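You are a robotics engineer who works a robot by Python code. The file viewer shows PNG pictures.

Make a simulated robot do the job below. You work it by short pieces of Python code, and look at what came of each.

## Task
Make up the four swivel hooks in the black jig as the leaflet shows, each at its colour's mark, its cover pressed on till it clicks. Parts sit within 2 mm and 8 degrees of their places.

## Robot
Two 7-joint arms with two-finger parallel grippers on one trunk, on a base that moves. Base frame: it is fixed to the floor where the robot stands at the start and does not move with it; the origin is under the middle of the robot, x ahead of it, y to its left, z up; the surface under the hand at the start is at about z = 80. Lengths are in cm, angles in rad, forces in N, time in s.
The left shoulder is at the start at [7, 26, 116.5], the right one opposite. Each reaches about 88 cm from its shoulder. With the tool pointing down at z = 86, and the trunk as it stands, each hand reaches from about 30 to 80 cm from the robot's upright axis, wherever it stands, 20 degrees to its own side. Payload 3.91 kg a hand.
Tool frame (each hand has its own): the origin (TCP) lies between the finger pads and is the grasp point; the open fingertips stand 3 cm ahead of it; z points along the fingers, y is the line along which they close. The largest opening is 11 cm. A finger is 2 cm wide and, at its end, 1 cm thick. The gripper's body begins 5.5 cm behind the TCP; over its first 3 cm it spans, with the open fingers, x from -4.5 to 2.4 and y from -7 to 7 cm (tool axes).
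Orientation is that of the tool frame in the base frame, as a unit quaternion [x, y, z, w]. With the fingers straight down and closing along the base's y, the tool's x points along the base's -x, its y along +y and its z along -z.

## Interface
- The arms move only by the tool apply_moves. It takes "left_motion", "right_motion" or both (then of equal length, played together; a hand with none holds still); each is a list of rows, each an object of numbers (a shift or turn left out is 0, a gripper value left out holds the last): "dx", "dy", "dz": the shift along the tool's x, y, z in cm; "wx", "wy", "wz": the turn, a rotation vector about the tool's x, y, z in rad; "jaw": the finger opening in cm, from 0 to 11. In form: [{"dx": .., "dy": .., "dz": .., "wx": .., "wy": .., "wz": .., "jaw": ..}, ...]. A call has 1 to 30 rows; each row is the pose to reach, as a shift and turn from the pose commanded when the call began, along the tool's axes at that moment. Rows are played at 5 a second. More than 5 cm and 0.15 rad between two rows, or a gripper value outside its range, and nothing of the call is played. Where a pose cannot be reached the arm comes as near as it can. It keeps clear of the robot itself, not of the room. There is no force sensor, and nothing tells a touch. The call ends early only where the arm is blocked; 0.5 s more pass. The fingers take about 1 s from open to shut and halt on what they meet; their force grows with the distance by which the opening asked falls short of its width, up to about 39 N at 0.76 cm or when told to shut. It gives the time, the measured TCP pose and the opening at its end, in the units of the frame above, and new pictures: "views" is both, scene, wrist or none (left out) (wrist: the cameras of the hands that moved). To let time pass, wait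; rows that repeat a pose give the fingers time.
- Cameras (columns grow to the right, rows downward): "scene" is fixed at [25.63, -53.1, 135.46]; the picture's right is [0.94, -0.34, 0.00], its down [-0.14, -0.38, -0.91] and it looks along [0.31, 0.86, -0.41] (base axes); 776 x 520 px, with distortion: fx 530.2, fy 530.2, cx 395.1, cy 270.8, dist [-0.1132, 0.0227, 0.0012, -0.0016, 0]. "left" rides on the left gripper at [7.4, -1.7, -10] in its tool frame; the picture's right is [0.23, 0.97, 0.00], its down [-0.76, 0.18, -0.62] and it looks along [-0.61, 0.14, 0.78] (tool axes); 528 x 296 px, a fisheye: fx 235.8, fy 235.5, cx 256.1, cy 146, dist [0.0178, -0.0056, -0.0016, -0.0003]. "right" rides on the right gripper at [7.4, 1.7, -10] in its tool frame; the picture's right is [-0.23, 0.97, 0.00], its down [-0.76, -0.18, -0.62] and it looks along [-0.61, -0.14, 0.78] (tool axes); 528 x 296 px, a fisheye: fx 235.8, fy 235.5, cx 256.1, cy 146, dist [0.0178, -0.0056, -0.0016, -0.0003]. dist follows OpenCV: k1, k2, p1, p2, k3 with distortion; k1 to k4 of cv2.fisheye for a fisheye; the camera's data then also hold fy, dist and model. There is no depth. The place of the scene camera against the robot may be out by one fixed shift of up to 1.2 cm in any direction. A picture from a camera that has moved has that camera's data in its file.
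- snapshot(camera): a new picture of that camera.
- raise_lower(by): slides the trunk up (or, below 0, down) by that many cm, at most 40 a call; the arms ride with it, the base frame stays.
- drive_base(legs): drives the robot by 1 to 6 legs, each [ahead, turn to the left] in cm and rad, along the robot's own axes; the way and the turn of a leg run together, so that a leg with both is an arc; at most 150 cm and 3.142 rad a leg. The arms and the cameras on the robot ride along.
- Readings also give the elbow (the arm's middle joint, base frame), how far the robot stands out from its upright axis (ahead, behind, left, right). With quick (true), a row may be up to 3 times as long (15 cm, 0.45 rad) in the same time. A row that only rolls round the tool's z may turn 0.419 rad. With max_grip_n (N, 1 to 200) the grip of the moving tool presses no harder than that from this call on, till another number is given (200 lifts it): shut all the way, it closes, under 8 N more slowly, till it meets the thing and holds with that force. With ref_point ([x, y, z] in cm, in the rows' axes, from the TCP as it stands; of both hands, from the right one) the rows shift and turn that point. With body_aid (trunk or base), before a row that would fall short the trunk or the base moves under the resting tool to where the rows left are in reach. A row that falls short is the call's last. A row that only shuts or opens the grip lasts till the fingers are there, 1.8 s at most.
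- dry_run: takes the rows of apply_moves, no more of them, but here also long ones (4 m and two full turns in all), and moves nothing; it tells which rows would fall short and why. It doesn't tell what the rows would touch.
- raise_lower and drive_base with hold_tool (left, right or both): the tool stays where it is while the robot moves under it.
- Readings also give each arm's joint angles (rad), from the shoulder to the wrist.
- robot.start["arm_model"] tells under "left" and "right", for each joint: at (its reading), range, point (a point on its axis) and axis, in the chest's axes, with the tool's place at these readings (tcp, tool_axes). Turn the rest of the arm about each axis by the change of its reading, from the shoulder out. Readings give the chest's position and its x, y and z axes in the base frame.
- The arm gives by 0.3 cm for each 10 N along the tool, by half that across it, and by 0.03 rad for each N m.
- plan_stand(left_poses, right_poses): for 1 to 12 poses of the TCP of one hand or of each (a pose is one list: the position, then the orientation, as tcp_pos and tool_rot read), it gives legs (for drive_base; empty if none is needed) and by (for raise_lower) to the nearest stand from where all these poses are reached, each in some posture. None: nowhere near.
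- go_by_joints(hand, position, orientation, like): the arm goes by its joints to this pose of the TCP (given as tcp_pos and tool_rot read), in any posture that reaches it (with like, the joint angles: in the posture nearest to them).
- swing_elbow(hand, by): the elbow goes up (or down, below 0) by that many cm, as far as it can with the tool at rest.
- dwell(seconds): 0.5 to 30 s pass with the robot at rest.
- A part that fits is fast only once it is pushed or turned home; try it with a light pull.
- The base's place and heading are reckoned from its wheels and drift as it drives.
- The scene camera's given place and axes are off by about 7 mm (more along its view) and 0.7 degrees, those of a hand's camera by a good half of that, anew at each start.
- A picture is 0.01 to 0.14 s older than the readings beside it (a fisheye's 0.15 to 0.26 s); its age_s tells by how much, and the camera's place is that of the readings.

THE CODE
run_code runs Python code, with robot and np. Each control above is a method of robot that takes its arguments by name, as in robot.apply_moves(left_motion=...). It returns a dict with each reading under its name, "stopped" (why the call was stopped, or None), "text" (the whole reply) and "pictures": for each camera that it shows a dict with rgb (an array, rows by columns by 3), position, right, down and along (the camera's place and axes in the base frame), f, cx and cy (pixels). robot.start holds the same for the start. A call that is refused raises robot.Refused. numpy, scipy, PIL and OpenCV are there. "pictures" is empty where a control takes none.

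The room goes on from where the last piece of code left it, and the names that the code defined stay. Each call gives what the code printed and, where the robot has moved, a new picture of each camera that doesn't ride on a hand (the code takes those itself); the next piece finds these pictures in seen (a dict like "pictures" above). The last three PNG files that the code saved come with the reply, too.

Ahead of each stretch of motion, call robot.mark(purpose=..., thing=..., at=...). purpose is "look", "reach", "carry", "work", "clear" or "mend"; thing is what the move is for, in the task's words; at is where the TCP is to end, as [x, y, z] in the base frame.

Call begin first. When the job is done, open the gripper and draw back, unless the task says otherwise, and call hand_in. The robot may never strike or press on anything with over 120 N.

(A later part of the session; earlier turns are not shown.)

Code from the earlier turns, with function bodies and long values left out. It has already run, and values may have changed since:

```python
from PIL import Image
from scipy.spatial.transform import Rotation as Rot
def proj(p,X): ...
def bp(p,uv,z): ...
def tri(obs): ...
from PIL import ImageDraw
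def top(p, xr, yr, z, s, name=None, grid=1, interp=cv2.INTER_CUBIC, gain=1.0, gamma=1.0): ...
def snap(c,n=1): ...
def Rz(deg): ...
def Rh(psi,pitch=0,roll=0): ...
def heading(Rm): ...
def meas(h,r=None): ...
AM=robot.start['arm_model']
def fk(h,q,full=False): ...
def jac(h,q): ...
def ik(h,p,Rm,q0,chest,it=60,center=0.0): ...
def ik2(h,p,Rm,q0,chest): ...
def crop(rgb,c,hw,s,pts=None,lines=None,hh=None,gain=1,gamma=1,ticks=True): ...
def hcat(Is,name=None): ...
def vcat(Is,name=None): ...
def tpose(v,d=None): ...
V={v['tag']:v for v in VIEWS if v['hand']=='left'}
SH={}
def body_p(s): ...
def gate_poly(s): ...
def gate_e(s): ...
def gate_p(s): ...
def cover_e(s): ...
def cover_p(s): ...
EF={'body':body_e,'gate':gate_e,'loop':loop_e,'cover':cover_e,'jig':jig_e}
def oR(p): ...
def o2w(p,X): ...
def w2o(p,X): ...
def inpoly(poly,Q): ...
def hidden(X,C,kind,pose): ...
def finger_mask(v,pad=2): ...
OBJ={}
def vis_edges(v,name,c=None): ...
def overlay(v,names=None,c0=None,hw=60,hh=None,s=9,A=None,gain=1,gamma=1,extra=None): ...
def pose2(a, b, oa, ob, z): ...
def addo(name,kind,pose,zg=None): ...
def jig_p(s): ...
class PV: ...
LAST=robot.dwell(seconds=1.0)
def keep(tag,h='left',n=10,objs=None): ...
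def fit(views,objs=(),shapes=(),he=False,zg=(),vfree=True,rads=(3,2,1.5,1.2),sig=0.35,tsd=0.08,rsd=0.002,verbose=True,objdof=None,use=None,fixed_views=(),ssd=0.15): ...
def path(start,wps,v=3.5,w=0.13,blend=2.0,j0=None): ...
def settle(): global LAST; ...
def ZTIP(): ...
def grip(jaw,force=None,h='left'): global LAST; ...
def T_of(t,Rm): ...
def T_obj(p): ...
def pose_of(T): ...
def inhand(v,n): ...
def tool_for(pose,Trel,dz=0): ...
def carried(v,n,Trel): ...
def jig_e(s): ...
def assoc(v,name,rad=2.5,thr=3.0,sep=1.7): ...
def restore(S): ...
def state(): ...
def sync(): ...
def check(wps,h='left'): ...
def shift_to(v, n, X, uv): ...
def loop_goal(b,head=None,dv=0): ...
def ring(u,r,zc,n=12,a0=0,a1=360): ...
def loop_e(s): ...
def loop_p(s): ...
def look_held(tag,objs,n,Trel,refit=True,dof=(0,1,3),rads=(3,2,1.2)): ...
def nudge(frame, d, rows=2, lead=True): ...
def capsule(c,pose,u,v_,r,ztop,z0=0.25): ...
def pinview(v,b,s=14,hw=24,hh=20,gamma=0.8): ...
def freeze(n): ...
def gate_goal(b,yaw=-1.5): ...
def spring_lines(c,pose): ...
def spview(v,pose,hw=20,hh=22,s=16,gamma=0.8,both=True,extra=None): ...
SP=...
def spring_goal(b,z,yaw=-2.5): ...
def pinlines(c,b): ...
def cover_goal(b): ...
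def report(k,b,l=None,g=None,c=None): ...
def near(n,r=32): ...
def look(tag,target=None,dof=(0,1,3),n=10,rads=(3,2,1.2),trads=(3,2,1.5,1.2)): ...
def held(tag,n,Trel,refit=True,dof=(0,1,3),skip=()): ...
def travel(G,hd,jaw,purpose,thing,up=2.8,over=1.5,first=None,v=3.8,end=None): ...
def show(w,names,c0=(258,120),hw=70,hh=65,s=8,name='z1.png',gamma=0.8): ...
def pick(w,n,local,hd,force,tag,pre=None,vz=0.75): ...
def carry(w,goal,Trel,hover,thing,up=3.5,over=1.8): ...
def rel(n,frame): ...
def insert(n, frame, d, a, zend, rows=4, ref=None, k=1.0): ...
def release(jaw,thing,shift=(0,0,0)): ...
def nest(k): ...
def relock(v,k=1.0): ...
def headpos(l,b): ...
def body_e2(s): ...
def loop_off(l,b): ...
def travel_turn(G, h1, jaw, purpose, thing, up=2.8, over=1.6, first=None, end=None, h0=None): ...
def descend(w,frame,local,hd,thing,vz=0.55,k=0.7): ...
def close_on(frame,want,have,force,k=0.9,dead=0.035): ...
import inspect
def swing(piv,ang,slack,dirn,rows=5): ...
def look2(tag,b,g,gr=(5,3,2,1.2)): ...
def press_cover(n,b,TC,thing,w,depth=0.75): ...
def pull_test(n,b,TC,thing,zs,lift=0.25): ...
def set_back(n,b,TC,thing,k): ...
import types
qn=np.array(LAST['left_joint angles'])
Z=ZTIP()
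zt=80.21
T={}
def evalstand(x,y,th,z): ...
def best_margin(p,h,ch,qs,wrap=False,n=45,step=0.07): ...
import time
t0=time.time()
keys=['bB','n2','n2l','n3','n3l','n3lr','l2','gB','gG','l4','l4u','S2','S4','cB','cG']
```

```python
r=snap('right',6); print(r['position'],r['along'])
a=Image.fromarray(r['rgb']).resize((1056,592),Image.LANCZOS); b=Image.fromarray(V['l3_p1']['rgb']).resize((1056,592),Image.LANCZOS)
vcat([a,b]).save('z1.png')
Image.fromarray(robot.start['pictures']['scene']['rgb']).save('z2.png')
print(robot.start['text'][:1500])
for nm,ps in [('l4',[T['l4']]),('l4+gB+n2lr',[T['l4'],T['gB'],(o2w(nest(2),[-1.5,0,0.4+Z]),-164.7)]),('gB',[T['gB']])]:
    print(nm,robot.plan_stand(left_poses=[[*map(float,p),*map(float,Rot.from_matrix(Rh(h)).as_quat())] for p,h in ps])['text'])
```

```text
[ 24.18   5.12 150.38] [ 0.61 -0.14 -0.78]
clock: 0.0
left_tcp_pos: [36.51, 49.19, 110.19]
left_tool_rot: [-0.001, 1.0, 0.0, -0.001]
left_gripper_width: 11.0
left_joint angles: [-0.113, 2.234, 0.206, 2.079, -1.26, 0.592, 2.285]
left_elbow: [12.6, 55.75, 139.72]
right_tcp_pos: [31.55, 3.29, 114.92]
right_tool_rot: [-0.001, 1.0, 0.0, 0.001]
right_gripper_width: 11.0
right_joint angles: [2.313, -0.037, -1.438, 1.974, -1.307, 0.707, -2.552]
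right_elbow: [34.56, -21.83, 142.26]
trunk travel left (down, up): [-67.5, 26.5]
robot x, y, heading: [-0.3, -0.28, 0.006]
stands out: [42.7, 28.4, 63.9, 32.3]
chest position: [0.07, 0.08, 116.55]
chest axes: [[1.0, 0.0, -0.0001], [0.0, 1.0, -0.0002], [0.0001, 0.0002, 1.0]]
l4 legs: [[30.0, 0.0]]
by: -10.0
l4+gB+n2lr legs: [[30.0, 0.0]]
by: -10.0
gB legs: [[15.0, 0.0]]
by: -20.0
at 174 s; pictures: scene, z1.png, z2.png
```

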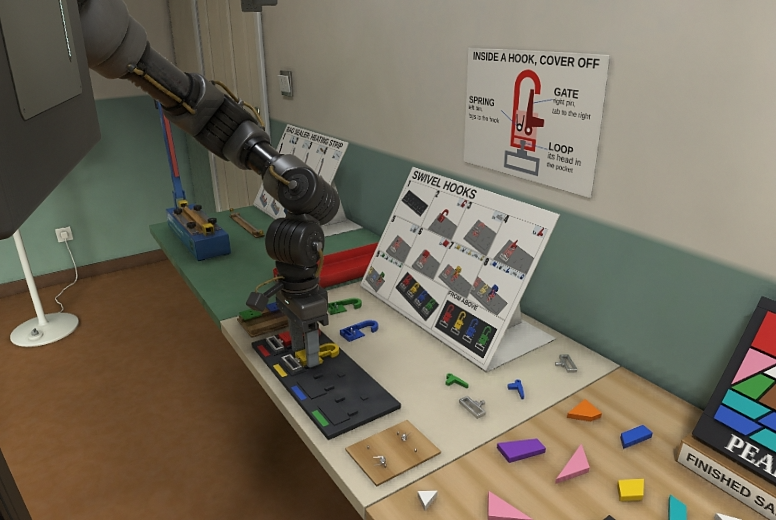

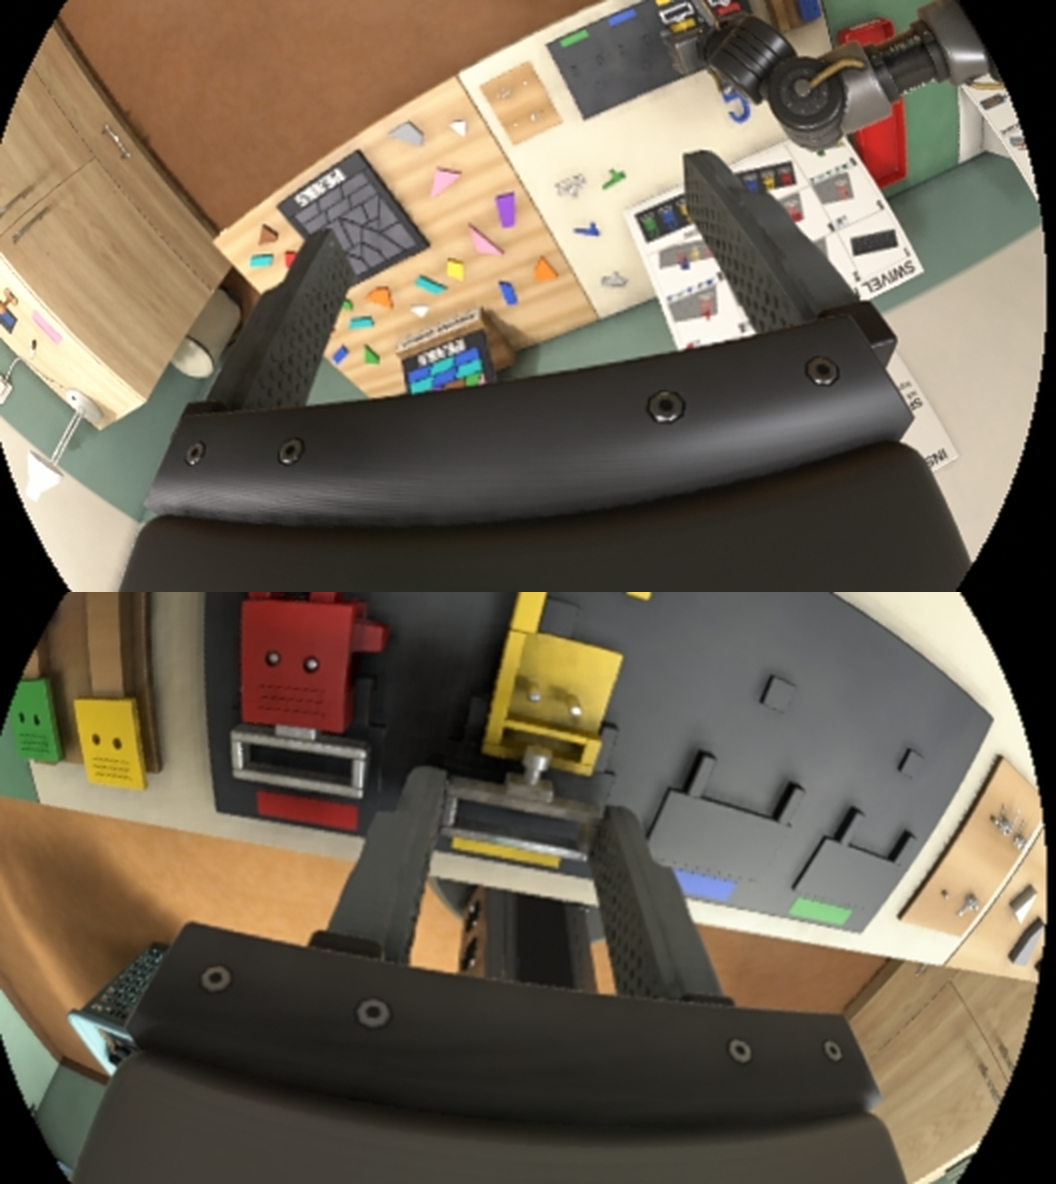

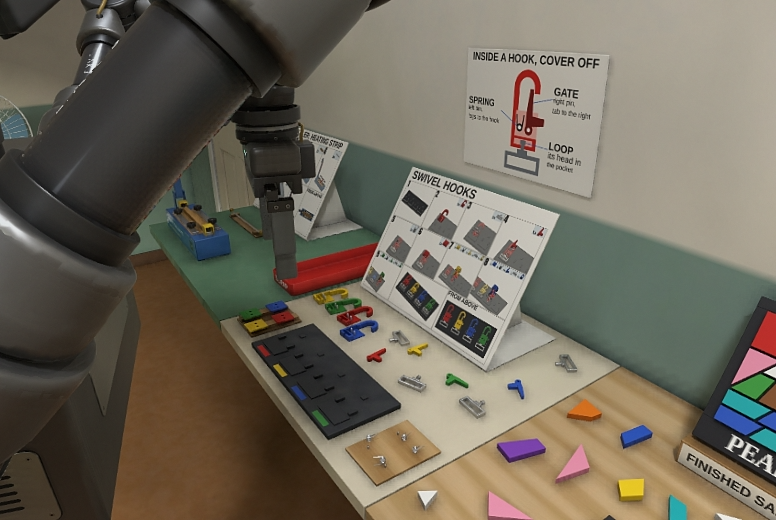

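```python
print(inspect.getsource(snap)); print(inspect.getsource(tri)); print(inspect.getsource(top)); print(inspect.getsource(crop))
sc=snap('scene',10); rr=snap('right',10)
crop(sc['rgb'],(490,280),150,4,hh=125).save('z1.png')
crop(rr['rgb'],(365,125),110,6,hh=80).save('z2.png')
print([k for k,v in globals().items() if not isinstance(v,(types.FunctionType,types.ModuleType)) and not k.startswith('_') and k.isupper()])
```

```text
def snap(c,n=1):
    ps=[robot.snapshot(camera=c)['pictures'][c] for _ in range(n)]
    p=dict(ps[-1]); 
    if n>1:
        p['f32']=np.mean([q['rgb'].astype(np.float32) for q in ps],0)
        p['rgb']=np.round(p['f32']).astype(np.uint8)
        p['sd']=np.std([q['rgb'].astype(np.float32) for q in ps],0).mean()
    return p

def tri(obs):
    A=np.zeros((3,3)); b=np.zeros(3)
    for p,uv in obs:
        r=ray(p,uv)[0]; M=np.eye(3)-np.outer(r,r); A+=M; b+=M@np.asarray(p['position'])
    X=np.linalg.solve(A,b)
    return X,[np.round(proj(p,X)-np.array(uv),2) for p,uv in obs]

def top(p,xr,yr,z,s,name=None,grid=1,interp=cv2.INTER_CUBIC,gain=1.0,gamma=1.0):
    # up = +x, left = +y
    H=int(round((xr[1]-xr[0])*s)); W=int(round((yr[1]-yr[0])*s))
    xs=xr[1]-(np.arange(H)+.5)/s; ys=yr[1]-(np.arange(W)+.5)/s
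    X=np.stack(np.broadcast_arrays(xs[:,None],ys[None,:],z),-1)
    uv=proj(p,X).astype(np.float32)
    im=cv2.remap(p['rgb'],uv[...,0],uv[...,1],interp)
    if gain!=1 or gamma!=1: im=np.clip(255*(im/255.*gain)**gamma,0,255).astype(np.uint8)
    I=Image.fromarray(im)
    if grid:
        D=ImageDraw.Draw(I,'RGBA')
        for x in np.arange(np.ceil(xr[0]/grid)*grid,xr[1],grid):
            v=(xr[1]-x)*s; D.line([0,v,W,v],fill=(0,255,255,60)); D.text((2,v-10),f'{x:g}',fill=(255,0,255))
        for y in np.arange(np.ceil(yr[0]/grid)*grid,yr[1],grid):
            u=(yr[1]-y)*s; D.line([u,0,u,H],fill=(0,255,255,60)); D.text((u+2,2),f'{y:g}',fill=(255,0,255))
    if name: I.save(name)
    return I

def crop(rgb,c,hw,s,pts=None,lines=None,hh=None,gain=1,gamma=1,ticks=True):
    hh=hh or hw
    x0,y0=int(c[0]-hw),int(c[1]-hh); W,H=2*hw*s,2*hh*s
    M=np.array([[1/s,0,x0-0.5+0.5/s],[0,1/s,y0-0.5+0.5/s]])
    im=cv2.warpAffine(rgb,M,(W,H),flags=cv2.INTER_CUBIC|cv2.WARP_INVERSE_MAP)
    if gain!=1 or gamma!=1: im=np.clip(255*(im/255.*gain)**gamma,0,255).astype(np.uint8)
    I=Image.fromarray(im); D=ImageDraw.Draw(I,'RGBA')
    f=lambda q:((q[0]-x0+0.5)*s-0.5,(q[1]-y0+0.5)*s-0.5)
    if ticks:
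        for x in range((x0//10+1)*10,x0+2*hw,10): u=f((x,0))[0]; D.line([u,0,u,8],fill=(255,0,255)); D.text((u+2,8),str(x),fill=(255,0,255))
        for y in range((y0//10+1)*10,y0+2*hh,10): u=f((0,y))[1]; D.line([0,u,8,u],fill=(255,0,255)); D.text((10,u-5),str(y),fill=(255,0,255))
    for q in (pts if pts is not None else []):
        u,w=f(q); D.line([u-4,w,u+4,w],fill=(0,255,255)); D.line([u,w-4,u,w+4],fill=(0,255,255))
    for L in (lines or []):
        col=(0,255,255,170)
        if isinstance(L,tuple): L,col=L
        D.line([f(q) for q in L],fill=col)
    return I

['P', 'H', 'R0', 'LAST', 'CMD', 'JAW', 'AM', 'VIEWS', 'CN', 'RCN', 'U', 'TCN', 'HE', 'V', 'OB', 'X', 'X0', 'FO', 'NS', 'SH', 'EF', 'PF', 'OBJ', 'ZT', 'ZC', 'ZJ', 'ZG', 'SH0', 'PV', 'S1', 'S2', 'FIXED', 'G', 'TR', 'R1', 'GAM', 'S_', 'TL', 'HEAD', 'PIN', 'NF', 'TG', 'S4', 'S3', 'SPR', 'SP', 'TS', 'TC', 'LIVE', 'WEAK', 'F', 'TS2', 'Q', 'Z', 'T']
at 174 s; pictures: z1.png, z2.png
```

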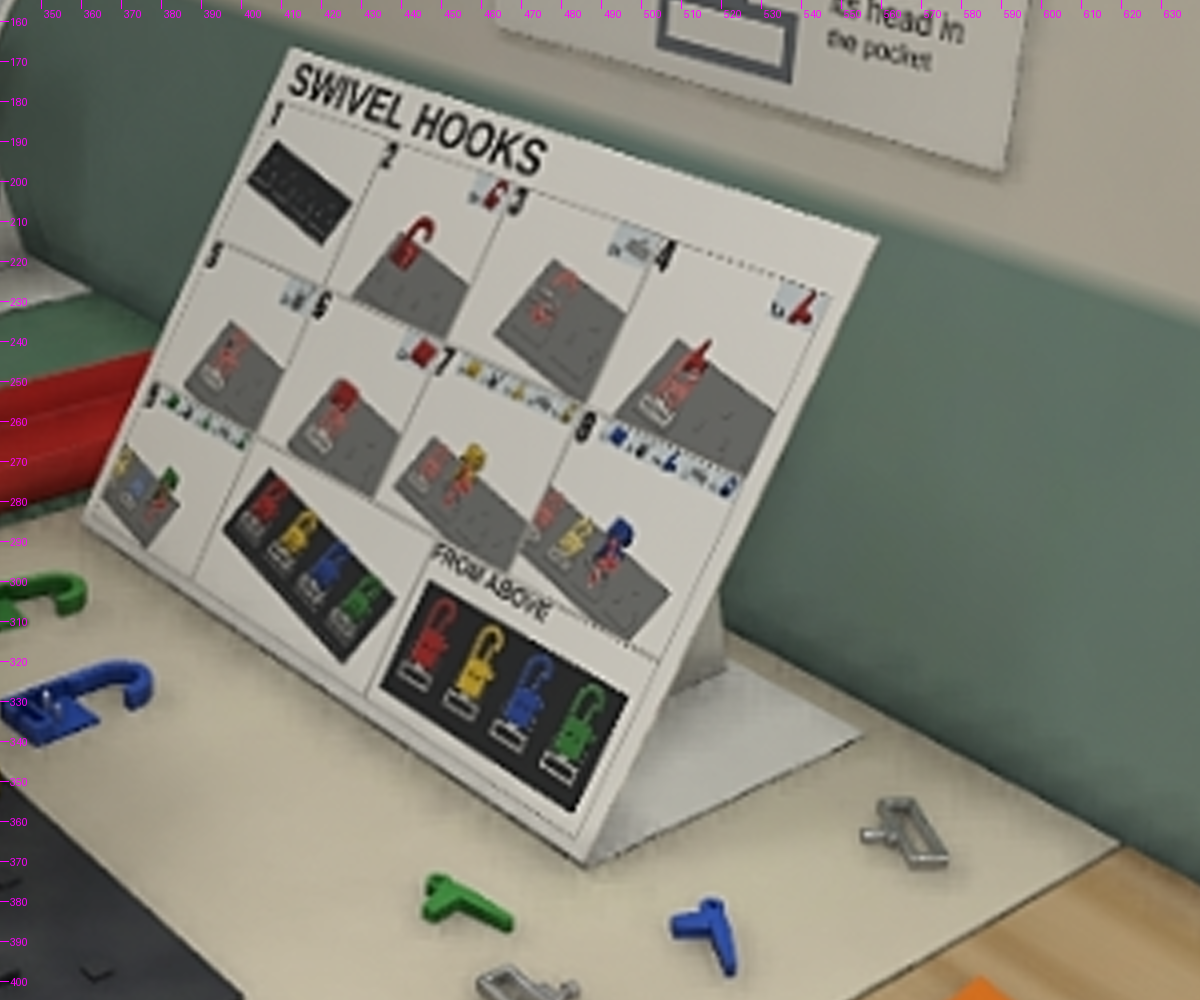

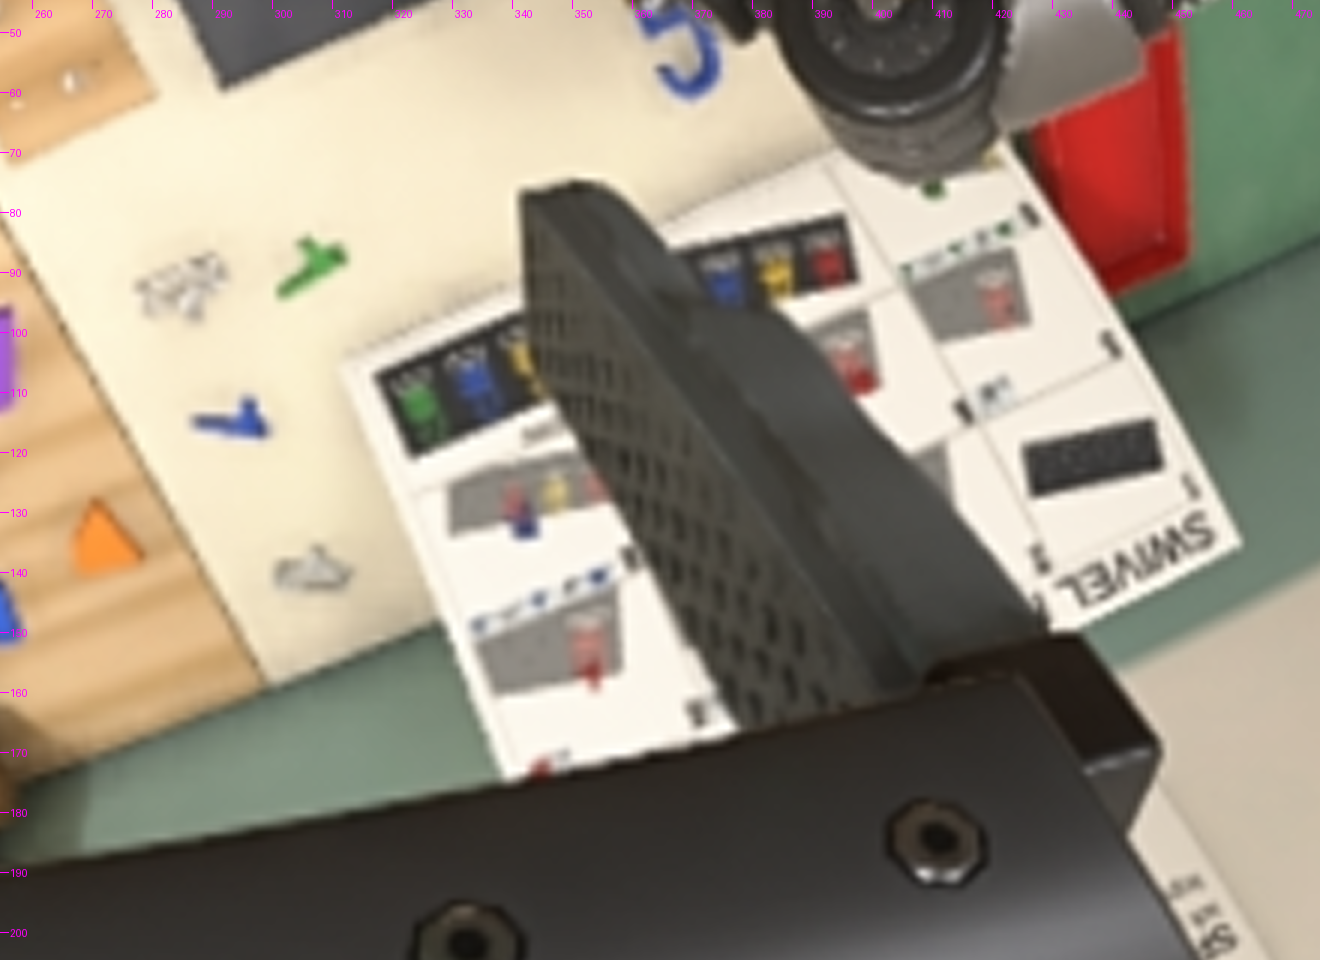

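```python
def topo(p,xr,yr,z,s,names):
    I=top(p,xr,yr,z,s,grid=2); D=ImageDraw.Draw(I,'RGBA')
    for n in names:
        o=OBJ[n]; E=EF[o['kind']](SH[o['kind']])[:,:3]; X=o2w(o['pose'],E)
        uv=proj(p,X); Xb=bp(p,uv,z)
        for q in Xb: u,v=(yr[1]-q[1])*s,(xr[1]-q[0])*s; D.ellipse([u-1,v-1,u+1,v+1],fill=(255,0,0))
    return I
if 'l4' not in OBJ: OBJ['l4']=dict(kind='loop',pose=np.array([81,11,80.21,160,0,0.]),zg=OBJ['l2']['zg'])
hcat([topo(sc,(54,92),(0,24),80.6,26,['gG','l2','gB','l4']),topo(rr,(54,92),(0,24),80.6,26,['gG','l2','gB','l4'])]).save('z1.png')
for nm,uv in [('BR',(486.5,371)),('BL',(360,286)),('base back R',(555,338.5)),('table corner',(619,365.5))]: print(nm,bp(sc,uv,80.21))
print('TL',tri([(sc,(412.5,166)),(rr,(461.5,135))])); print('BR',tri([(sc,(486,370)),(rr,(311,105))]))
```

```text
BR [68.2  16.23 80.21]
BL [56.73 58.21 80.21]
base back R [86.7  21.37 80.21]
table corner [92.34  8.85 80.21]
TL (array([ 68.91,  58.15, 107.78]), [array([-4.2 ,  3.14]), array([-0.02,  3.95])])
BR (array([66.05, 14.48, 81.46]), [array([-4.96,  2.91]), array([0.14, 2.97])])
at 174 s; pictures: z1.png
```

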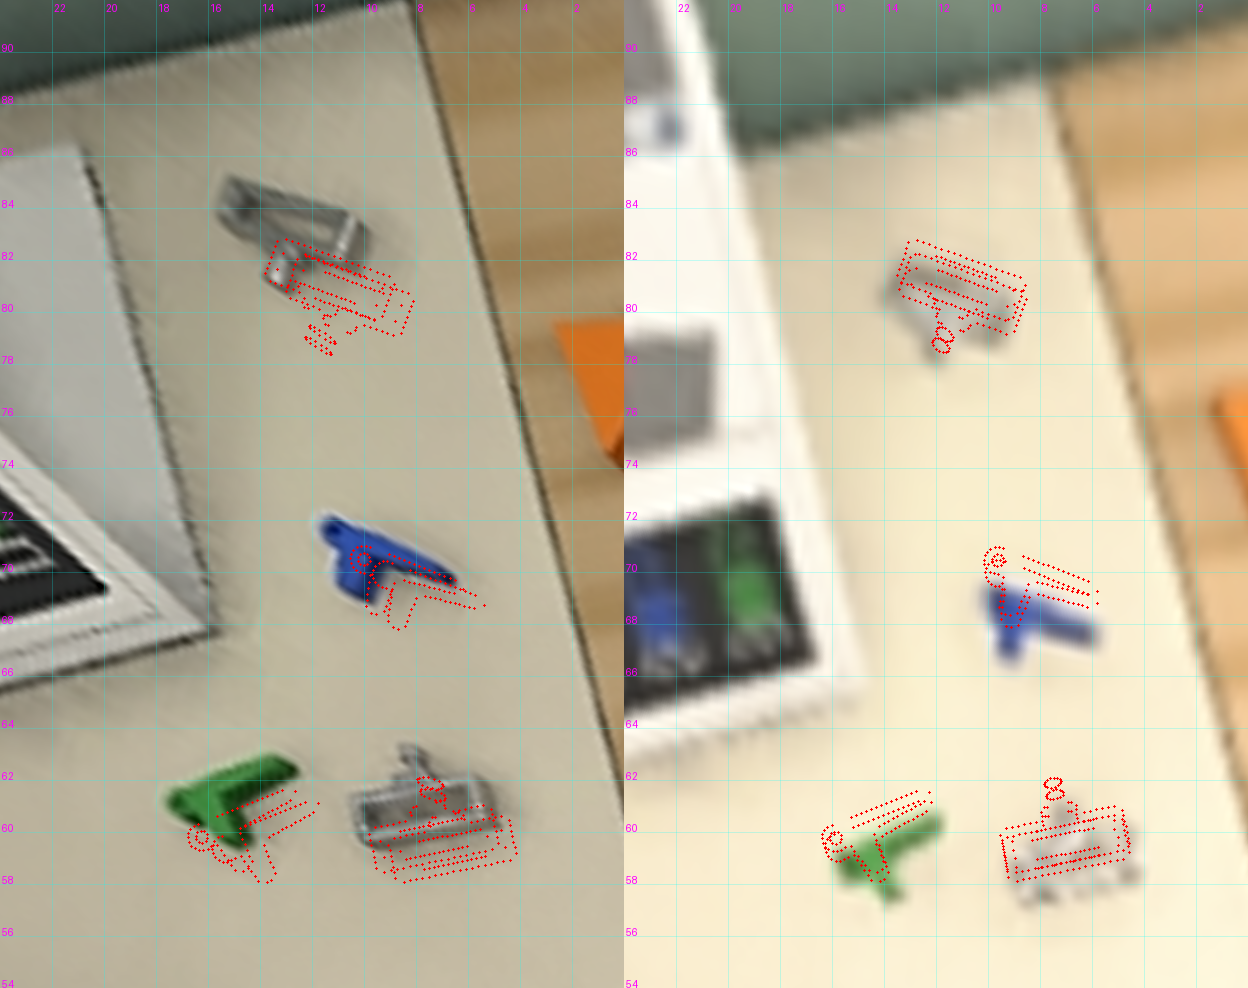

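```python
OBJ['l4']['pose']=np.array([81.7,11.7,80.21,160,0,0.]); OBJ['gB']['pose'][:2]=[70.2,9.9]
T['l4']=(np.array([81.7,11.7,zt+0.15+Z]),-20); T['l4u']=(T['l4'][0]+[0,0,4],-20); T['gB']=(o2w(OBJ['gB']['pose'],[2.5,0,0.2+Z]),-107)
T['n2lr']=(o2w(nest(2),[-1.5,0,0.4+Z]),-164.7)
eu=Rz(15.3)@np.array([1,0,0.]); ev=Rz(15.3)@np.array([0,1,0.]); LB=np.array([66.6,15.2,80.2]); es=np.array([*(eu[:2]*14.3),26.5])
def d_leaf(p):
    r=np.asarray(p)-LB; a=np.clip(r@es/(es@es),0,1); b=np.clip(r@ev,0,43.5); return np.linalg.norm(r-a*es-b*ev)
def ikfix(p,h,ch,qs,j3):
    m=AM['left']; q=np.array(qs,float); p0,R0=fk('left',q); h0=heading(R0); q3=q[2]
    if hasattr(ikfix,'h0'): h0=ikfix.h0
    for f in np.linspace(0,1,13)[1:]:
        pt=(p0+ch)*(1-f)+p*f-ch; Rm=Rh(h0+(h-h0)*f); q[2]=q3+(j3-q3)*f
        for it in range(30):
            pp,Rt,J,pts=jac('left',q); e=np.r_[pt-pp,20*Rot.from_matrix(Rm@Rt.T).as_rotvec()]
            if np.linalg.norm(e)<1e-3: break
            J=J.copy(); J[:,2]=0; dq=J.T@np.linalg.solve(J@J.T+0.3*np.eye(6),e); q+=dq*min(1,0.2/np.abs(dq).max()); q[3]=max(q[3],0.03)
    return q,np.linalg.norm(e)
def armpts(q,st):
    x,y,th,z=st; p,Rt,pts,ax=fk('left',q,True); return (Rz(th)@pts.T).T+[x,y,z]
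def rep(st,n,j3=-1.45):
    x,y,th,z=st; p,h=T[n]; q,e=ikfix(Rz(-th)@(p-[x,y,0]),h-th,np.array([0,0,z]),qn,j3); P_=armpts(q,st); m=AM['left']; mg=np.minimum(q-m['lo'],m['hi']-q)
    fa=min(d_leaf(P_[3]+(P_[4]-P_[3])*f) for f in np.linspace(0,1,11))
    return f"{n}: e{e:.1f} mg{mg.min():.2f}/j{mg.argmin()+1} q{q.round(2)} el{P_[3].round(0)} j5{P_[4].round(1)} leaf: j6 {d_leaf(P_[5]):.1f} j5 {d_leaf(P_[4]):.1f} fa {fa:.1f}"
print(V['gY_g']['q'],armpts(V['gY_g']['q'],(0,0,0,142))[3:6],[d_leaf(p) for p in armpts(V['gY_g']['q'],(0,0,0,142))[3:6]])
for st in [(24,0,0,142),(22,0,0,138),(12,-2.7,-25,142),(15,-3.3,-25,142),(14,-4.3,-35,142),(18,-2.4,-15,142),(20,-2.6,-15,142)]:
    print(st)
    for n in ['l4','l4u','n2lr','gB']: print('  ',rep(st,n))
```

```text
[ 0.99  0.23 -1.43  0.5  -1.06 -0.26  2.  ] [[ 38.59  31.52 121.7 ]
 [ 58.57  28.23 109.93]
 [ 58.27  26.31 102.42]] [np.float64(39.69067611944377), np.float64(17.906008717318077), np.float64(15.046624390881327)]
(24, 0, 0, 142)
   l4: e0.3 mg0.18/j4 q[ 1.   -0.12 -1.45  0.22 -1.03 -0.28  1.44] el[ 62.  19. 122.] j5[ 81.9  13.9 109.8] leaf: j6 7.3 j5 6.2 fa 6.2
   l4u: e0.0 mg0.30/j5 q[ 1.04  0.02 -1.45  0.58 -1.16 -0.36  1.67] el[ 64.  24. 123.] j5[ 82.9  14.2 113.5] leaf: j6 7.4 j5 8.7 fa 8.7
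   n2lr: e0.0 mg0.04/j5 q[ 0.25  0.58 -1.45  2.08 -1.42 -1.25  0.01] el[ 40.  44. 110.] j5[ 43.5  21.5 105.9] leaf: j6 35.7 j5 30.4 fa 30.2
   gB: e0.0 mg0.26/j5 q[ 0.84  0.13 -1.45  1.11 -1.2  -0.63  0.51] el[ 60.  28. 117.] j5[ 72.8  10.7 108.5] leaf: j6 12.8 j5 11.0 fa 11.0
(22, 0, 0, 138)
   l4: e0.0 mg0.11/j4 q[ 1.07 -0.15 -1.45  0.14 -1.1  -0.24  1.42] el[ 62.  17. 121.] j5[ 82.   13.5 109.8] leaf: j6 7.5 j5 6.4 fa 6.4
   l4u: e0.0 mg0.23/j5 q[ 1.12  0.02 -1.45  0.59 -1.24 -0.33  1.7 ] el[ 63.  24. 122.] j5[ 82.9  13.9 113.6] leaf: j6 7.4 j5 8.9 fa 8.7
   n2lr: e0.0 mg-0.61/j5 q[ 0.33  0.46 -1.45  2.21 -2.08 -1.13  0.7 ] el[ 41.  40. 105.] j5[ 42.7  16.7 106.7] leaf: j6 35.7 j5 32.5 fa 27.8
   gB: e0.0 mg0.16/j5 q[ 0.93  0.14 -1.45  1.16 -1.3  -0.58  0.61] el[ 60.  28. 116.] j5[ 72.8  10.1 108.8] leaf: j6 12.8 j5 11.5 fa 11.4
(12, -2.7, -25, 142)
   l4: e0.3 mg0.23/j4 q[ 0.99  0.37 -1.45  0.26 -1.02 -0.04  1.5 ] el[ 62.  15. 122.] j5[ 81.4  12.  110.1] leaf: j6 7.3 j5 7.8 fa 7.8
   l4u: e0.0 mg0.37/j5 q[ 1.03  0.54 -1.45  0.64 -1.1  -0.14  1.7 ] el[ 63.  21. 125.] j5[ 82.2  12.6 113.9] leaf: j6 7.4 j5 9.8 fa 9.8
   n2lr: e0.0 mg0.39/j4 q[ 0.16  1.   -1.45  2.12 -0.56 -1.07 -0.43] el[ 46.  44. 119.] j5[ 41.6  24.  107.2] leaf: j6 35.7 j5 32.0 fa 29.7
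   gB: e0.0 mg0.42/j5 q[ 0.86  0.64 -1.45  1.22 -1.05 -0.4   0.57] el[ 60.  26. 121.] j5[ 71.8   9.4 109.4] leaf: j6 12.8 j5 12.8 fa 12.8
(15, -3.3, -25, 142)
   l4: e0.0 mg0.45/j5 q[ 0.94  0.56 -1.45  0.71 -1.02 -0.17  1.73] el[ 65.  22. 122.] j5[ 82.3  12.8 109.9] leaf: j6 7.5 j5 7.2 fa 6.9
   l4u: e0.0 mg0.37/j5 q[ 0.99  0.65 -1.45  0.92 -1.1  -0.21  1.85] el[ 65.  24. 125.] j5[ 82.6  13.  113.8] leaf: j6 7.4 j5 9.6 fa 9.5
   n2lr: e0.0 mg0.37/j4 q[ 0.04  1.   -1.45  2.14 -0.33 -1.12 -0.64] el[ 46.  44. 119.] j5[ 40.7  25.1 106.8] leaf: j6 35.7 j5 32.3 fa 29.0
   gB: e0.0 mg0.42/j5 q[ 0.82  0.69 -1.45  1.36 -1.05 -0.46  0.65] el[ 62.  27. 121.] j5[ 72.3   9.5 109.2] leaf: j6 12.8 j5 12.5 fa 12.4
(14, -4.3, -35, 142)
   l4: e0.0 mg0.53/j5 q[ 0.84  0.85 -1.45  0.96 -0.94 -0.13  1.87] el[ 67.  23. 124.] j5[ 82.3  12.5 109.9] leaf: j6 7.5 j5 7.5 fa 7.2
   l4u: e0.0 mg0.46/j5 q[ 0.89  0.93 -1.45  1.12 -1.01 -0.16  1.95] el[ 67.  25. 127.] j5[ 82.5  12.6 113.9] leaf: j6 7.4 j5 9.8 fa 9.8
   n2lr: e0.0 mg0.38/j4 q[-0.19  1.07 -1.45  2.13  0.17 -1.05 -0.9 ] el[ 50.  41. 121.] j5[ 39.   25.8 107.3] leaf: j6 35.7 j5 33.8 fa 27.9
   gB: e0.0 mg0.54/j5 q[ 0.72  0.92 -1.45  1.5  -0.93 -0.43  0.71] el[ 65.  26. 123.] j5[ 72.2   9.2 109.3] leaf: j6 12.8 j5 12.8 fa 12.6
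(18, -2.4, -15, 142)
   l4: e0.0 mg0.42/j5 q[ 0.98  0.29 -1.45  0.52 -1.05 -0.22  1.62] el[ 64.  21. 122.] j5[ 82.4  13.2 109.8] leaf: j6 7.5 j5 6.8 fa 6.6
   l4u: e0.0 mg0.32/j5 q[ 1.03  0.4  -1.45  0.78 -1.14 -0.27  1.78] el[ 65.  24. 124.] j5[ 82.8  13.5 113.7] leaf: j6 7.4 j5 9.2 fa 9.2
   n2lr: e0.0 mg0.38/j4 q[ 0.18  0.87 -1.45  2.13 -0.77 -1.18 -0.39] el[ 43.  46. 116.] j5[ 42.   24.  106.4] leaf: j6 35.7 j5 31.2 fa 29.5
   gB: e0.0 mg0.34/j5 q[ 0.86  0.46 -1.45  1.26 -1.13 -0.52  0.6 ] el[ 61.  28. 119.] j5[ 72.5   9.9 109. ] leaf: j6 12.8 j5 12.0 fa 11.9
(20, -2.6, -15, 142)
   l4: e0.0 mg0.41/j5 q[ 0.96  0.38 -1.45  0.74 -1.06 -0.28  1.74] el[ 65.  24. 121.] j5[ 82.8  13.6 109.7] leaf: j6 7.5 j5 6.6 fa 6.1
   l4u: e0.0 mg0.31/j5 q[ 1.01  0.46 -1.45  0.94 -1.15 -0.31  1.87] el[ 66.  26. 124.] j5[ 83.1  13.6 113.6] leaf: j6 7.4 j5 9.2 fa 9.0
   n2lr: e0.0 mg0.37/j4 q[ 0.09  0.88 -1.45  2.14 -0.57 -1.22 -0.58] el[ 43.  46. 116.] j5[ 41.2  25.1 106.1] leaf: j6 35.7 j5 31.6 fa 29.4
   gB: e0.0 mg0.33/j5 q[ 0.83  0.49 -1.45  1.34 -1.14 -0.56  0.65] el[ 62.  28. 119.] j5[ 72.8   9.9 108.9] leaf: j6 12.8 j5 11.7 fa 11.5
at 174 s; pictures: none, as the robot has not moved
```

```python
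found=[k for k,v in globals().items() if isinstance(v,dict) and 'rgb' in v and getattr(v['rgb'],'shape',None)==(520,776,3)]
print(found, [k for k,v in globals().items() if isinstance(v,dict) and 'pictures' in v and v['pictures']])
def boxlines(p,t,Rm,off=np.zeros(3),x=(-4.5,2.4),y=(-7,7),z=(-5.5,-8.5)):
    Ls=[]; Cn=lambda i,j,k: t+off+Rm@[x[i],y[j],z[k]]
    for a in (0,1):
        for b in (0,1):
            Ls+=[proj(p,np.array([Cn(0,a,b),Cn(1,a,b)])),proj(p,np.array([Cn(a,0,b),Cn(a,1,b)])),proj(p,np.array([Cn(a,b,0),Cn(a,b,1)]))]
    return Ls
s0=robot.start['pictures']['scene']; off=np.array([1.0,0.3,0.3])
a=crop(s0['rgb'],(272,175),55,6,hh=70,gamma=0.55,lines=boxlines(s0,np.array(robot.start['right_tcp_pos']),Rh(0),off))
b=crop(sc['rgb'],(295,305),55,6,hh=70,gamma=0.55,lines=boxlines(sc,*meas('left'),off))
hcat([a,b]).save('z1.png'); print(dict(SH['loop']))
```

```text
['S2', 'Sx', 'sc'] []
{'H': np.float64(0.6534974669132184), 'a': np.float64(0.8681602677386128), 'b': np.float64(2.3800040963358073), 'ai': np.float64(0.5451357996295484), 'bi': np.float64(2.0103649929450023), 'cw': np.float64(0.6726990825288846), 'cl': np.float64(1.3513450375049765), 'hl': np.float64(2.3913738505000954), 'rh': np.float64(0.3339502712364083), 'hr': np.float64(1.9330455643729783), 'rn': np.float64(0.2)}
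at 174 s; pictures: z1.png
```

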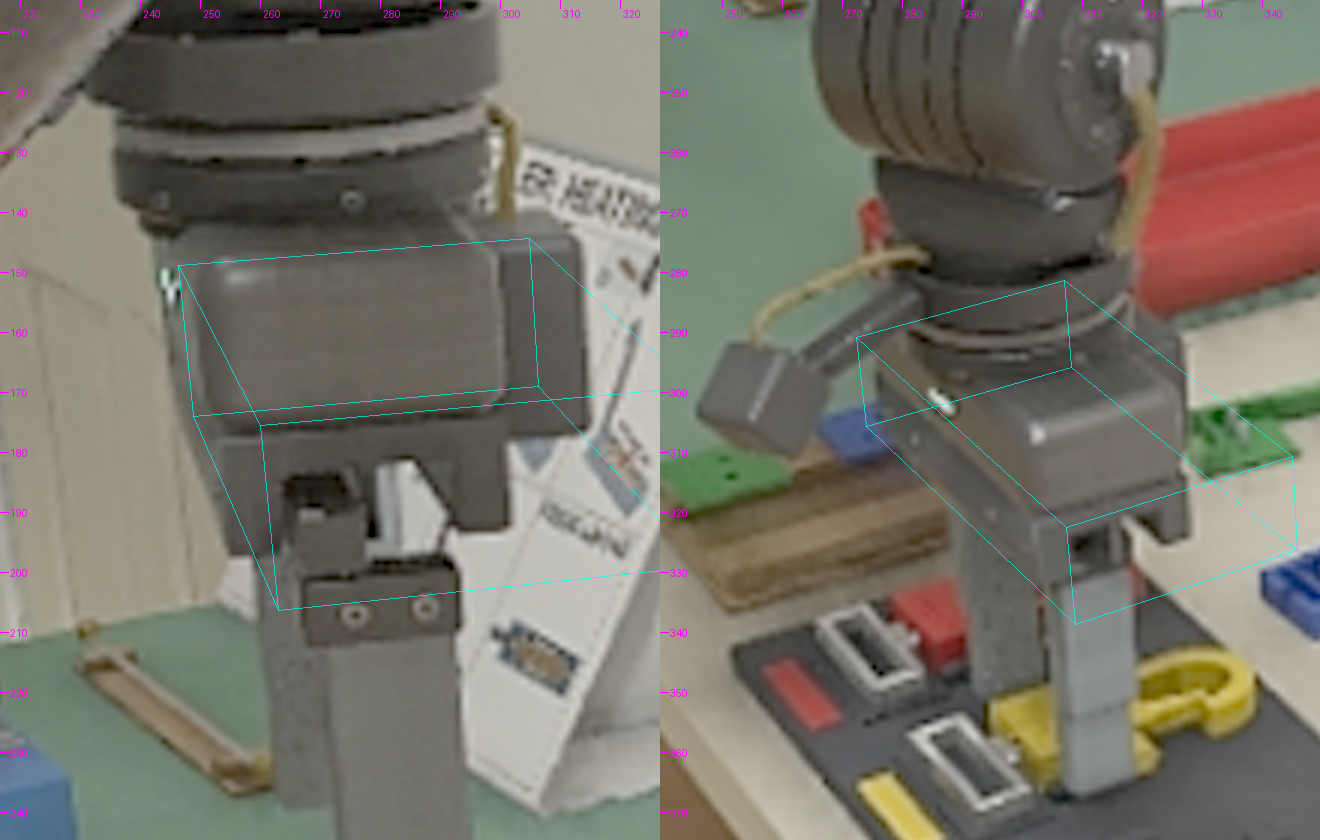

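```python
T['S2']=(T['S2'][0],39); T['gGu']=(T['gG'][0]+[0,0,4],-64); T['n3u']=(T['n3l'][0]+[0,0,4],15.3); T['n3c']=(o2w(nest(3),[1.3,0,1.1+Z]),15.3); T['S4u']=(T['S4'][0]+[0,0,4],-215)
def mgs(st,keys,j3s=(-1.45,)):
    x,y,th,z=st; s=''; m=AM['left']
    for n in keys:
        p,h=T[n]; best=None
        for j3 in j3s:
            q,e=ikfix(Rz(-th)@(p-[x,y,0]),h-th,np.array([0,0,z]),qn,j3); mg=np.minimum(q-m['lo'],m['hi']-q)
            if e<0.05 and (best is None or mg.min()>best[0]): best=(mg.min(),mg.argmin()+1,j3)
        s+=f" {n}:"+('X' if best is None else '%.2f/j%d'%best[:2])
    return s
keys=['bB','bG','n2','n2g','n3','n3l','n3u','l2','gG','gGu','S2','S4','S4u','cB','cG']
for st in [(0,0,0,142),(4,0,0,142),(8.1,-3.1,12,142),(10,-3.5,12,142),(10,-3.7,18,142),(12,-4,20,142),(14,-4.3,25,142),(6,-2.3,6,142)]:
    print(st,mgs(st,keys)); print('      best',mgs(st,keys,(-1.45,-1.7,-1.95,-1.2)))
```

```text
(0, 0, 0, 142)  bB:0.42/j5 bG:0.51/j5 n2:0.23/j5 n2g:0.26/j5 n3:0.18/j5 n3l:0.13/j7 n3u:-0.05/j7 l2:X gG:X gGu:X S2:-0.02/j7 S4:0.21/j5 S4u:0.07/j5 cB:0.65/j5 cG:0.74/j5
      best  bB:0.53/j5 bG:0.62/j3 n2:0.23/j5 n2g:0.26/j7 n3:0.18/j5 n3l:0.13/j7 n3u:-0.05/j7 l2:X gG:X gGu:X S2:0.14/j7 S4:0.34/j2 S4u:0.35/j5 cB:0.73/j5 cG:0.80/j4
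(4, 0, 0, 142)  bB:0.44/j5 bG:0.54/j5 n2:0.17/j7 n2g:0.24/j5 n3:0.09/j7 n3l:0.03/j7 n3u:-0.17/j7 l2:0.23/j2 gG:0.40/j5 gGu:0.28/j5 S2:-0.15/j7 S4:0.15/j5 S4u:-0.00/j5 cB:0.72/j5 cG:0.73/j4
      best  bB:0.51/j7 bG:0.64/j5 n2:0.17/j7 n2g:0.24/j5 n3:0.09/j7 n3l:0.03/j7 n3u:-0.17/j7 l2:0.27/j2 gG:0.41/j2 gGu:0.46/j5 S2:-0.00/j7 S4:0.36/j2 S4u:0.32/j5 cB:0.80/j5 cG:0.73/j4
(8.1, -3.1, 12, 142)  bB:0.38/j5 bG:0.46/j5 n2:0.15/j5 n2g:0.19/j5 n3:0.08/j5 n3l:0.05/j5 n3u:-0.12/j5 l2:X gG:0.21/j2 gGu:0.28/j5 S2:-0.02/j7 S4:0.11/j5 S4u:-0.07/j5 cB:0.59/j5 cG:0.67/j5
      best  bB:0.53/j7 bG:0.62/j3 n2:0.21/j7 n2g:0.31/j7 n3:0.11/j7 n3l:0.06/j7 n3u:-0.12/j7 l2:0.11/j2 gG:0.25/j2 gGu:0.33/j2 S2:0.13/j5 S4:0.26/j2 S4u:0.26/j5 cB:0.68/j5 cG:0.76/j5
(10, -3.5, 12, 142)  bB:0.38/j5 bG:0.48/j5 n2:0.14/j5 n2g:0.18/j5 n3:0.06/j5 n3l:0.03/j5 n3u:-0.16/j5 l2:0.21/j2 gG:0.34/j2 gGu:0.25/j5 S2:-0.08/j7 S4:0.07/j5 S4u:-0.11/j5 cB:0.62/j5 cG:0.72/j5
      best  bB:0.52/j7 bG:0.62/j3 n2:0.20/j7 n2g:0.29/j7 n3:0.08/j7 n3l:0.03/j7 n3u:-0.16/j5 l2:0.23/j2 gG:0.35/j2 gGu:0.38/j2 S2:0.07/j7 S4:0.29/j2 S4u:0.24/j5 cB:0.71/j5 cG:0.78/j4
(10, -3.7, 18, 142)  bB:0.35/j5 bG:0.43/j5 n2:0.12/j5 n2g:0.16/j5 n3:0.05/j5 n3l:0.02/j5 n3u:-0.16/j5 l2:X gG:X gGu:0.23/j2 S2:0.05/j7 S4:0.10/j5 S4u:-0.09/j5 cB:0.52/j5 cG:0.60/j5
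      best  bB:0.57/j7 bG:0.62/j3 n2:0.26/j5 n2g:0.29/j5 n3:0.17/j7 n3l:0.12/j7 n3u:-0.07/j7 l2:X gG:0.06/j4 gGu:0.24/j2 S2:0.14/j5 S4:0.20/j2 S4u:0.20/j2 cB:0.62/j5 cG:0.69/j5
(12, -4, 20, 142)  bB:0.34/j5 bG:0.42/j5 n2:0.10/j5 n2g:0.14/j5 n3:0.03/j5 n3l:-0.01/j5 n3u:-0.20/j5 l2:0.02/j2 gG:0.15/j2 gGu:0.25/j2 S2:0.03/j7 S4:0.06/j5 S4u:-0.14/j5 cB:0.52/j5 cG:0.60/j5
      best  bB:0.57/j5 bG:0.62/j3 n2:0.24/j5 n2g:0.28/j5 n3:0.16/j7 n3l:0.12/j7 n3u:-0.08/j7 l2:0.07/j2 gG:0.19/j2 gGu:0.25/j2 S2:0.10/j5 S4:0.20/j2 S4u:0.19/j2 cB:0.62/j5 cG:0.69/j5
(14, -4.3, 25, 142)  bB:0.32/j5 bG:0.40/j5 n2:0.07/j5 n2g:0.11/j5 n3:-0.00/j5 n3l:-0.04/j5 n3u:-0.24/j5 l2:-0.05/j2 gG:0.08/j2 gGu:0.18/j2 S2:0.09/j7 S4:0.04/j5 S4u:-0.18/j5 cB:0.48/j5 cG:0.55/j5
      best  bB:0.55/j5 bG:0.62/j3 n2:0.22/j5 n2g:0.30/j7 n3:0.15/j5 n3l:0.12/j5 n3u:-0.05/j7 l2:0.02/j2 gG:0.13/j2 gGu:0.19/j2 S2:0.10/j5 S4:0.16/j2 S4u:0.15/j2 cB:0.62/j3 cG:0.64/j5
(6, -2.3, 6, 142)  bB:0.41/j5 bG:0.50/j5 n2:0.19/j5 n2g:0.22/j5 n3:0.11/j5 n3l:0.08/j5 n3u:-0.11/j7 l2:0.17/j2 gG:0.34/j2 gGu:0.28/j5 S2:-0.09/j7 S4:0.13/j5 S4u:-0.04/j5 cB:0.65/j5 cG:0.75/j5
      best  bB:0.52/j5 bG:0.62/j3 n2:0.19/j5 n2g:0.26/j7 n3:0.11/j5 n3l:0.08/j5 n3u:-0.11/j7 l2:0.22/j2 gG:0.36/j2 gGu:0.42/j2 S2:0.06/j7 S4:0.33/j2 S4u:0.29/j5 cB:0.74/j5 cG:0.77/j4
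at 174 s; pictures: none, as the robot has not moved
```

```python
T['n2u']=(T['n2'][0]+[0,0,4],15.3); T['S2u']=(T['S2'][0]+[0,0,3],39); T['l2u']=(T['l2'][0]+[0,0,4],11.7); T['n2lru']=(T['n2lr'][0]+[0,0,4],-164.7); T['gBu']=(T['gB'][0]+[0,0,4],-107)
keys=['bG','n2g','n3','n3l','n3u','l2','l2u','gG','gGu','S2','S2u','S4','S4u','cB','cG']
for st in [(2,-8,0,142),(2,-12,0,142),(2,-15,0,142),(4,-12,0,142),(5,-12,6,142),(8,-12,12,142),(8,-15,12,142),(0,-12,-5,142)]:
    print(st,mgs(st,keys))
print()
for st in [(12,-12,-45,142),(12,-14,-40,142),(14,-14,-30,142),(16,-14,-25,142),(18,-15,-20,142),(14,-10,-30,142),(20,-14,-12,142)]:
    print(st,mgs(st,['l4','l4u','n2lr','n2lru','gB','gBu'])); print('    ',rep(st,'l4')); print('    ',rep(st,'n2lr'))
```

```text
(2, -8, 0, 142)  bG:0.56/j5 n2g:0.34/j5 n3:0.24/j5 n3l:0.21/j7 n3u:0.03/j7 l2:0.35/j4 l2u:0.29/j5 gG:0.33/j4 gGu:0.31/j5 S2:-0.07/j7 S2u:-0.18/j7 S4:0.18/j5 S4u:0.04/j5 cB:0.73/j5 cG:0.85/j5
(2, -12, 0, 142)  bG:0.56/j5 n2g:0.40/j5 n3:0.29/j5 n3l:0.28/j5 n3u:0.13/j7 l2:0.40/j5 l2u:0.29/j5 gG:0.38/j4 gGu:0.32/j5 S2:-0.03/j7 S2u:-0.15/j7 S4:0.19/j5 S4u:0.06/j5 cB:0.74/j5 cG:0.86/j5
(2, -15, 0, 142)  bG:0.55/j5 n2g:0.43/j5 n3:0.33/j5 n3l:0.33/j5 n3u:0.20/j5 l2:0.40/j5 l2u:0.30/j5 gG:0.37/j4 gGu:0.32/j5 S2:0.00/j7 S2u:-0.11/j7 S4:0.22/j5 S4u:0.08/j5 cB:0.74/j5 cG:0.87/j5
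(4, -12, 0, 142)  bG:0.59/j5 n2g:0.40/j5 n3:0.29/j5 n3l:0.27/j7 n3u:0.09/j7 l2:0.38/j5 l2u:0.27/j5 gG:0.40/j5 gGu:0.30/j5 S2:-0.09/j7 S2u:-0.20/j7 S4:0.17/j5 S4u:0.03/j5 cB:0.78/j5 cG:0.91/j5
(5, -12, 6, 142)  bG:0.53/j5 n2g:0.34/j5 n3:0.24/j5 n3l:0.22/j5 n3u:0.08/j5 l2:0.39/j5 l2u:0.28/j5 gG:0.41/j5 gGu:0.30/j5 S2:-0.01/j7 S2u:-0.13/j7 S4:0.15/j5 S4u:0.00/j5 cB:0.68/j5 cG:0.78/j5
(8, -12, 12, 142)  bG:0.49/j5 n2g:0.30/j5 n3:0.19/j5 n3l:0.17/j5 n3u:0.01/j5 l2:0.35/j2 l2u:0.26/j5 gG:0.40/j5 gGu:0.28/j5 S2:0.02/j7 S2u:-0.11/j7 S4:0.11/j5 S4u:-0.05/j5 cB:0.62/j5 cG:0.71/j5
(8, -15, 12, 142)  bG:0.49/j5 n2g:0.33/j5 n3:0.23/j5 n3l:0.22/j5 n3u:0.07/j5 l2:0.38/j5 l2u:0.26/j5 gG:0.40/j5 gGu:0.29/j5 S2:0.05/j7 S2u:-0.08/j7 S4:0.13/j5 S4u:-0.03/j5 cB:0.62/j5 cG:0.71/j5
(0, -12, -5, 142)  bG:0.60/j5 n2g:0.44/j5 n3:0.33/j7 n3l:0.28/j7 n3u:0.13/j7 l2:0.40/j5 l2u:0.30/j5 gG:0.42/j5 gGu:0.33/j5 S2:-0.06/j7 S2u:-0.17/j7 S4:0.23/j5 S4u:0.10/j5 cB:0.82/j5 cG:0.95/j5

(12, -12, -45, 142)  l4:0.74/j5 l4u:0.69/j5 n2lr:0.52/j4 n2lru:0.39/j4 gB:0.85/j5 gBu:0.78/j5
     l4: e0.0 mg0.74/j5 q[ 0.61  1.14 -1.45  1.   -0.72  0.07  1.88] el[ 67.  17. 127.] j5[ 81.4  11.2 110. ] leaf: j6 7.5 j5 8.4 fa 8.4
     n2lr: e0.0 mg0.52/j4 q[-0.5   1.16 -1.45  1.99  0.53 -0.74 -0.95] el[ 53.  31. 126.] j5[ 38.2  24.5 109.2] leaf: j6 35.7 j5 35.7 fa 30.1
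(12, -14, -40, 142)  l4:0.66/j5 l4u:0.60/j5 n2lr:0.52/j4 n2lru:0.39/j4 gB:0.77/j5 gBu:0.70/j5
     l4: e0.0 mg0.66/j5 q[ 0.7   1.05 -1.45  0.9  -0.8   0.07  1.77] el[ 65.  16. 126.] j5[ 81.4  11.3 110. ] leaf: j6 7.5 j5 8.4 fa 8.4
     n2lr: e0.0 mg0.52/j4 q[-0.43  1.21 -1.45  2.    0.43 -0.72 -0.94] el[ 51.  32. 127.] j5[ 38.2  24.4 109.3] leaf: j6 35.7 j5 35.8 fa 32.1
(14, -14, -30, 142)  l4:0.54/j5 l4u:0.47/j5 n2lr:0.46/j4 n2lru:0.33/j4 gB:0.60/j5 gBu:0.51/j5
     l4: e0.0 mg0.54/j5 q[ 0.84  0.85 -1.45  0.82 -0.93 -0.04  1.67] el[ 64.  18. 124.] j5[ 81.8  12.  110. ] leaf: j6 7.5 j5 7.9 fa 7.9
     n2lr: e0.0 mg0.46/j4 q[-0.25  1.23 -1.45  2.05  0.2  -0.8  -0.97] el[ 47.  37. 127.] j5[ 38.2  24.9 108.8] leaf: j6 35.7 j5 35.4 fa 33.8
(16, -14, -25, 142)  l4:0.51/j5 l4u:0.43/j5 n2lr:0.44/j4 n2lru:0.31/j4 gB:0.54/j5 gBu:0.45/j5
     l4: e0.0 mg0.51/j5 q[ 0.87  0.77 -1.45  0.84 -0.96 -0.11  1.66] el[ 64.  19. 124.] j5[ 82.   12.4 109.9] leaf: j6 7.5 j5 7.5 fa 7.5
     n2lr: e0.0 mg0.44/j4 q[-0.19  1.21 -1.45  2.07  0.12 -0.85 -1.  ] el[ 45.  39. 126.] j5[ 38.1  25.2 108.6] leaf: j6 35.7 j5 35.3 fa 34.5
(18, -15, -20, 142)  l4:0.48/j5 l4u:0.40/j5 n2lr:0.44/j4 n2lru:0.30/j4 gB:0.49/j5 gBu:0.40/j5
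     l4: e0.0 mg0.48/j5 q[ 0.9   0.7  -1.45  0.84 -0.99 -0.15  1.63] el[ 64.  19. 123.] j5[ 82.2  12.8 109.9] leaf: j6 7.5 j5 7.2 fa 7.2
     n2lr: e0.0 mg0.44/j4 q[-0.15  1.21 -1.45  2.08  0.06 -0.86 -1.04] el[ 43.  40. 126.] j5[ 37.9  25.3 108.5] leaf: j6 35.7 j5 35.4 fa 35.4
(14, -10, -30, 142)  l4:0.52/j5 l4u:0.45/j5 n2lr:0.42/j4 n2lru:0.28/j4 gB:0.55/j5 gBu:0.46/j5
     l4: e0.0 mg0.52/j5 q[ 0.86  0.8  -1.45  0.84 -0.95 -0.09  1.72] el[ 65.  20. 124.] j5[ 82.   12.3 110. ] leaf: j6 7.5 j5 7.6 fa 7.5
     n2lr: e0.0 mg0.42/j4 q[-0.19  1.17 -1.45  2.1   0.12 -0.92 -0.92] el[ 47.  40. 125.] j5[ 38.7  25.4 108.1] leaf: j6 35.7 j5 34.6 fa 31.9
(20, -14, -12, 142)  l4:0.43/j5 l4u:0.35/j5 n2lr:0.41/j4 n2lru:0.28/j4 gB:0.40/j5 gBu:0.30/j5
     l4: e0.0 mg0.43/j5 q[ 0.95  0.5  -1.45  0.72 -1.03 -0.2   1.56] el[ 63.  19. 122.] j5[ 82.2  13.2 109.8] leaf: j6 7.5 j5 6.8 fa 6.8
     n2lr: e0.0 mg0.41/j4 q[-0.01  1.16 -1.45  2.1  -0.17 -0.94 -1.01] el[ 39.  43. 124.] j5[ 38.2  25.6 108. ] leaf: j6 35.7 j5 34.9 fa 34.9
at 174 s; pictures: none, as the robot has not moved
```

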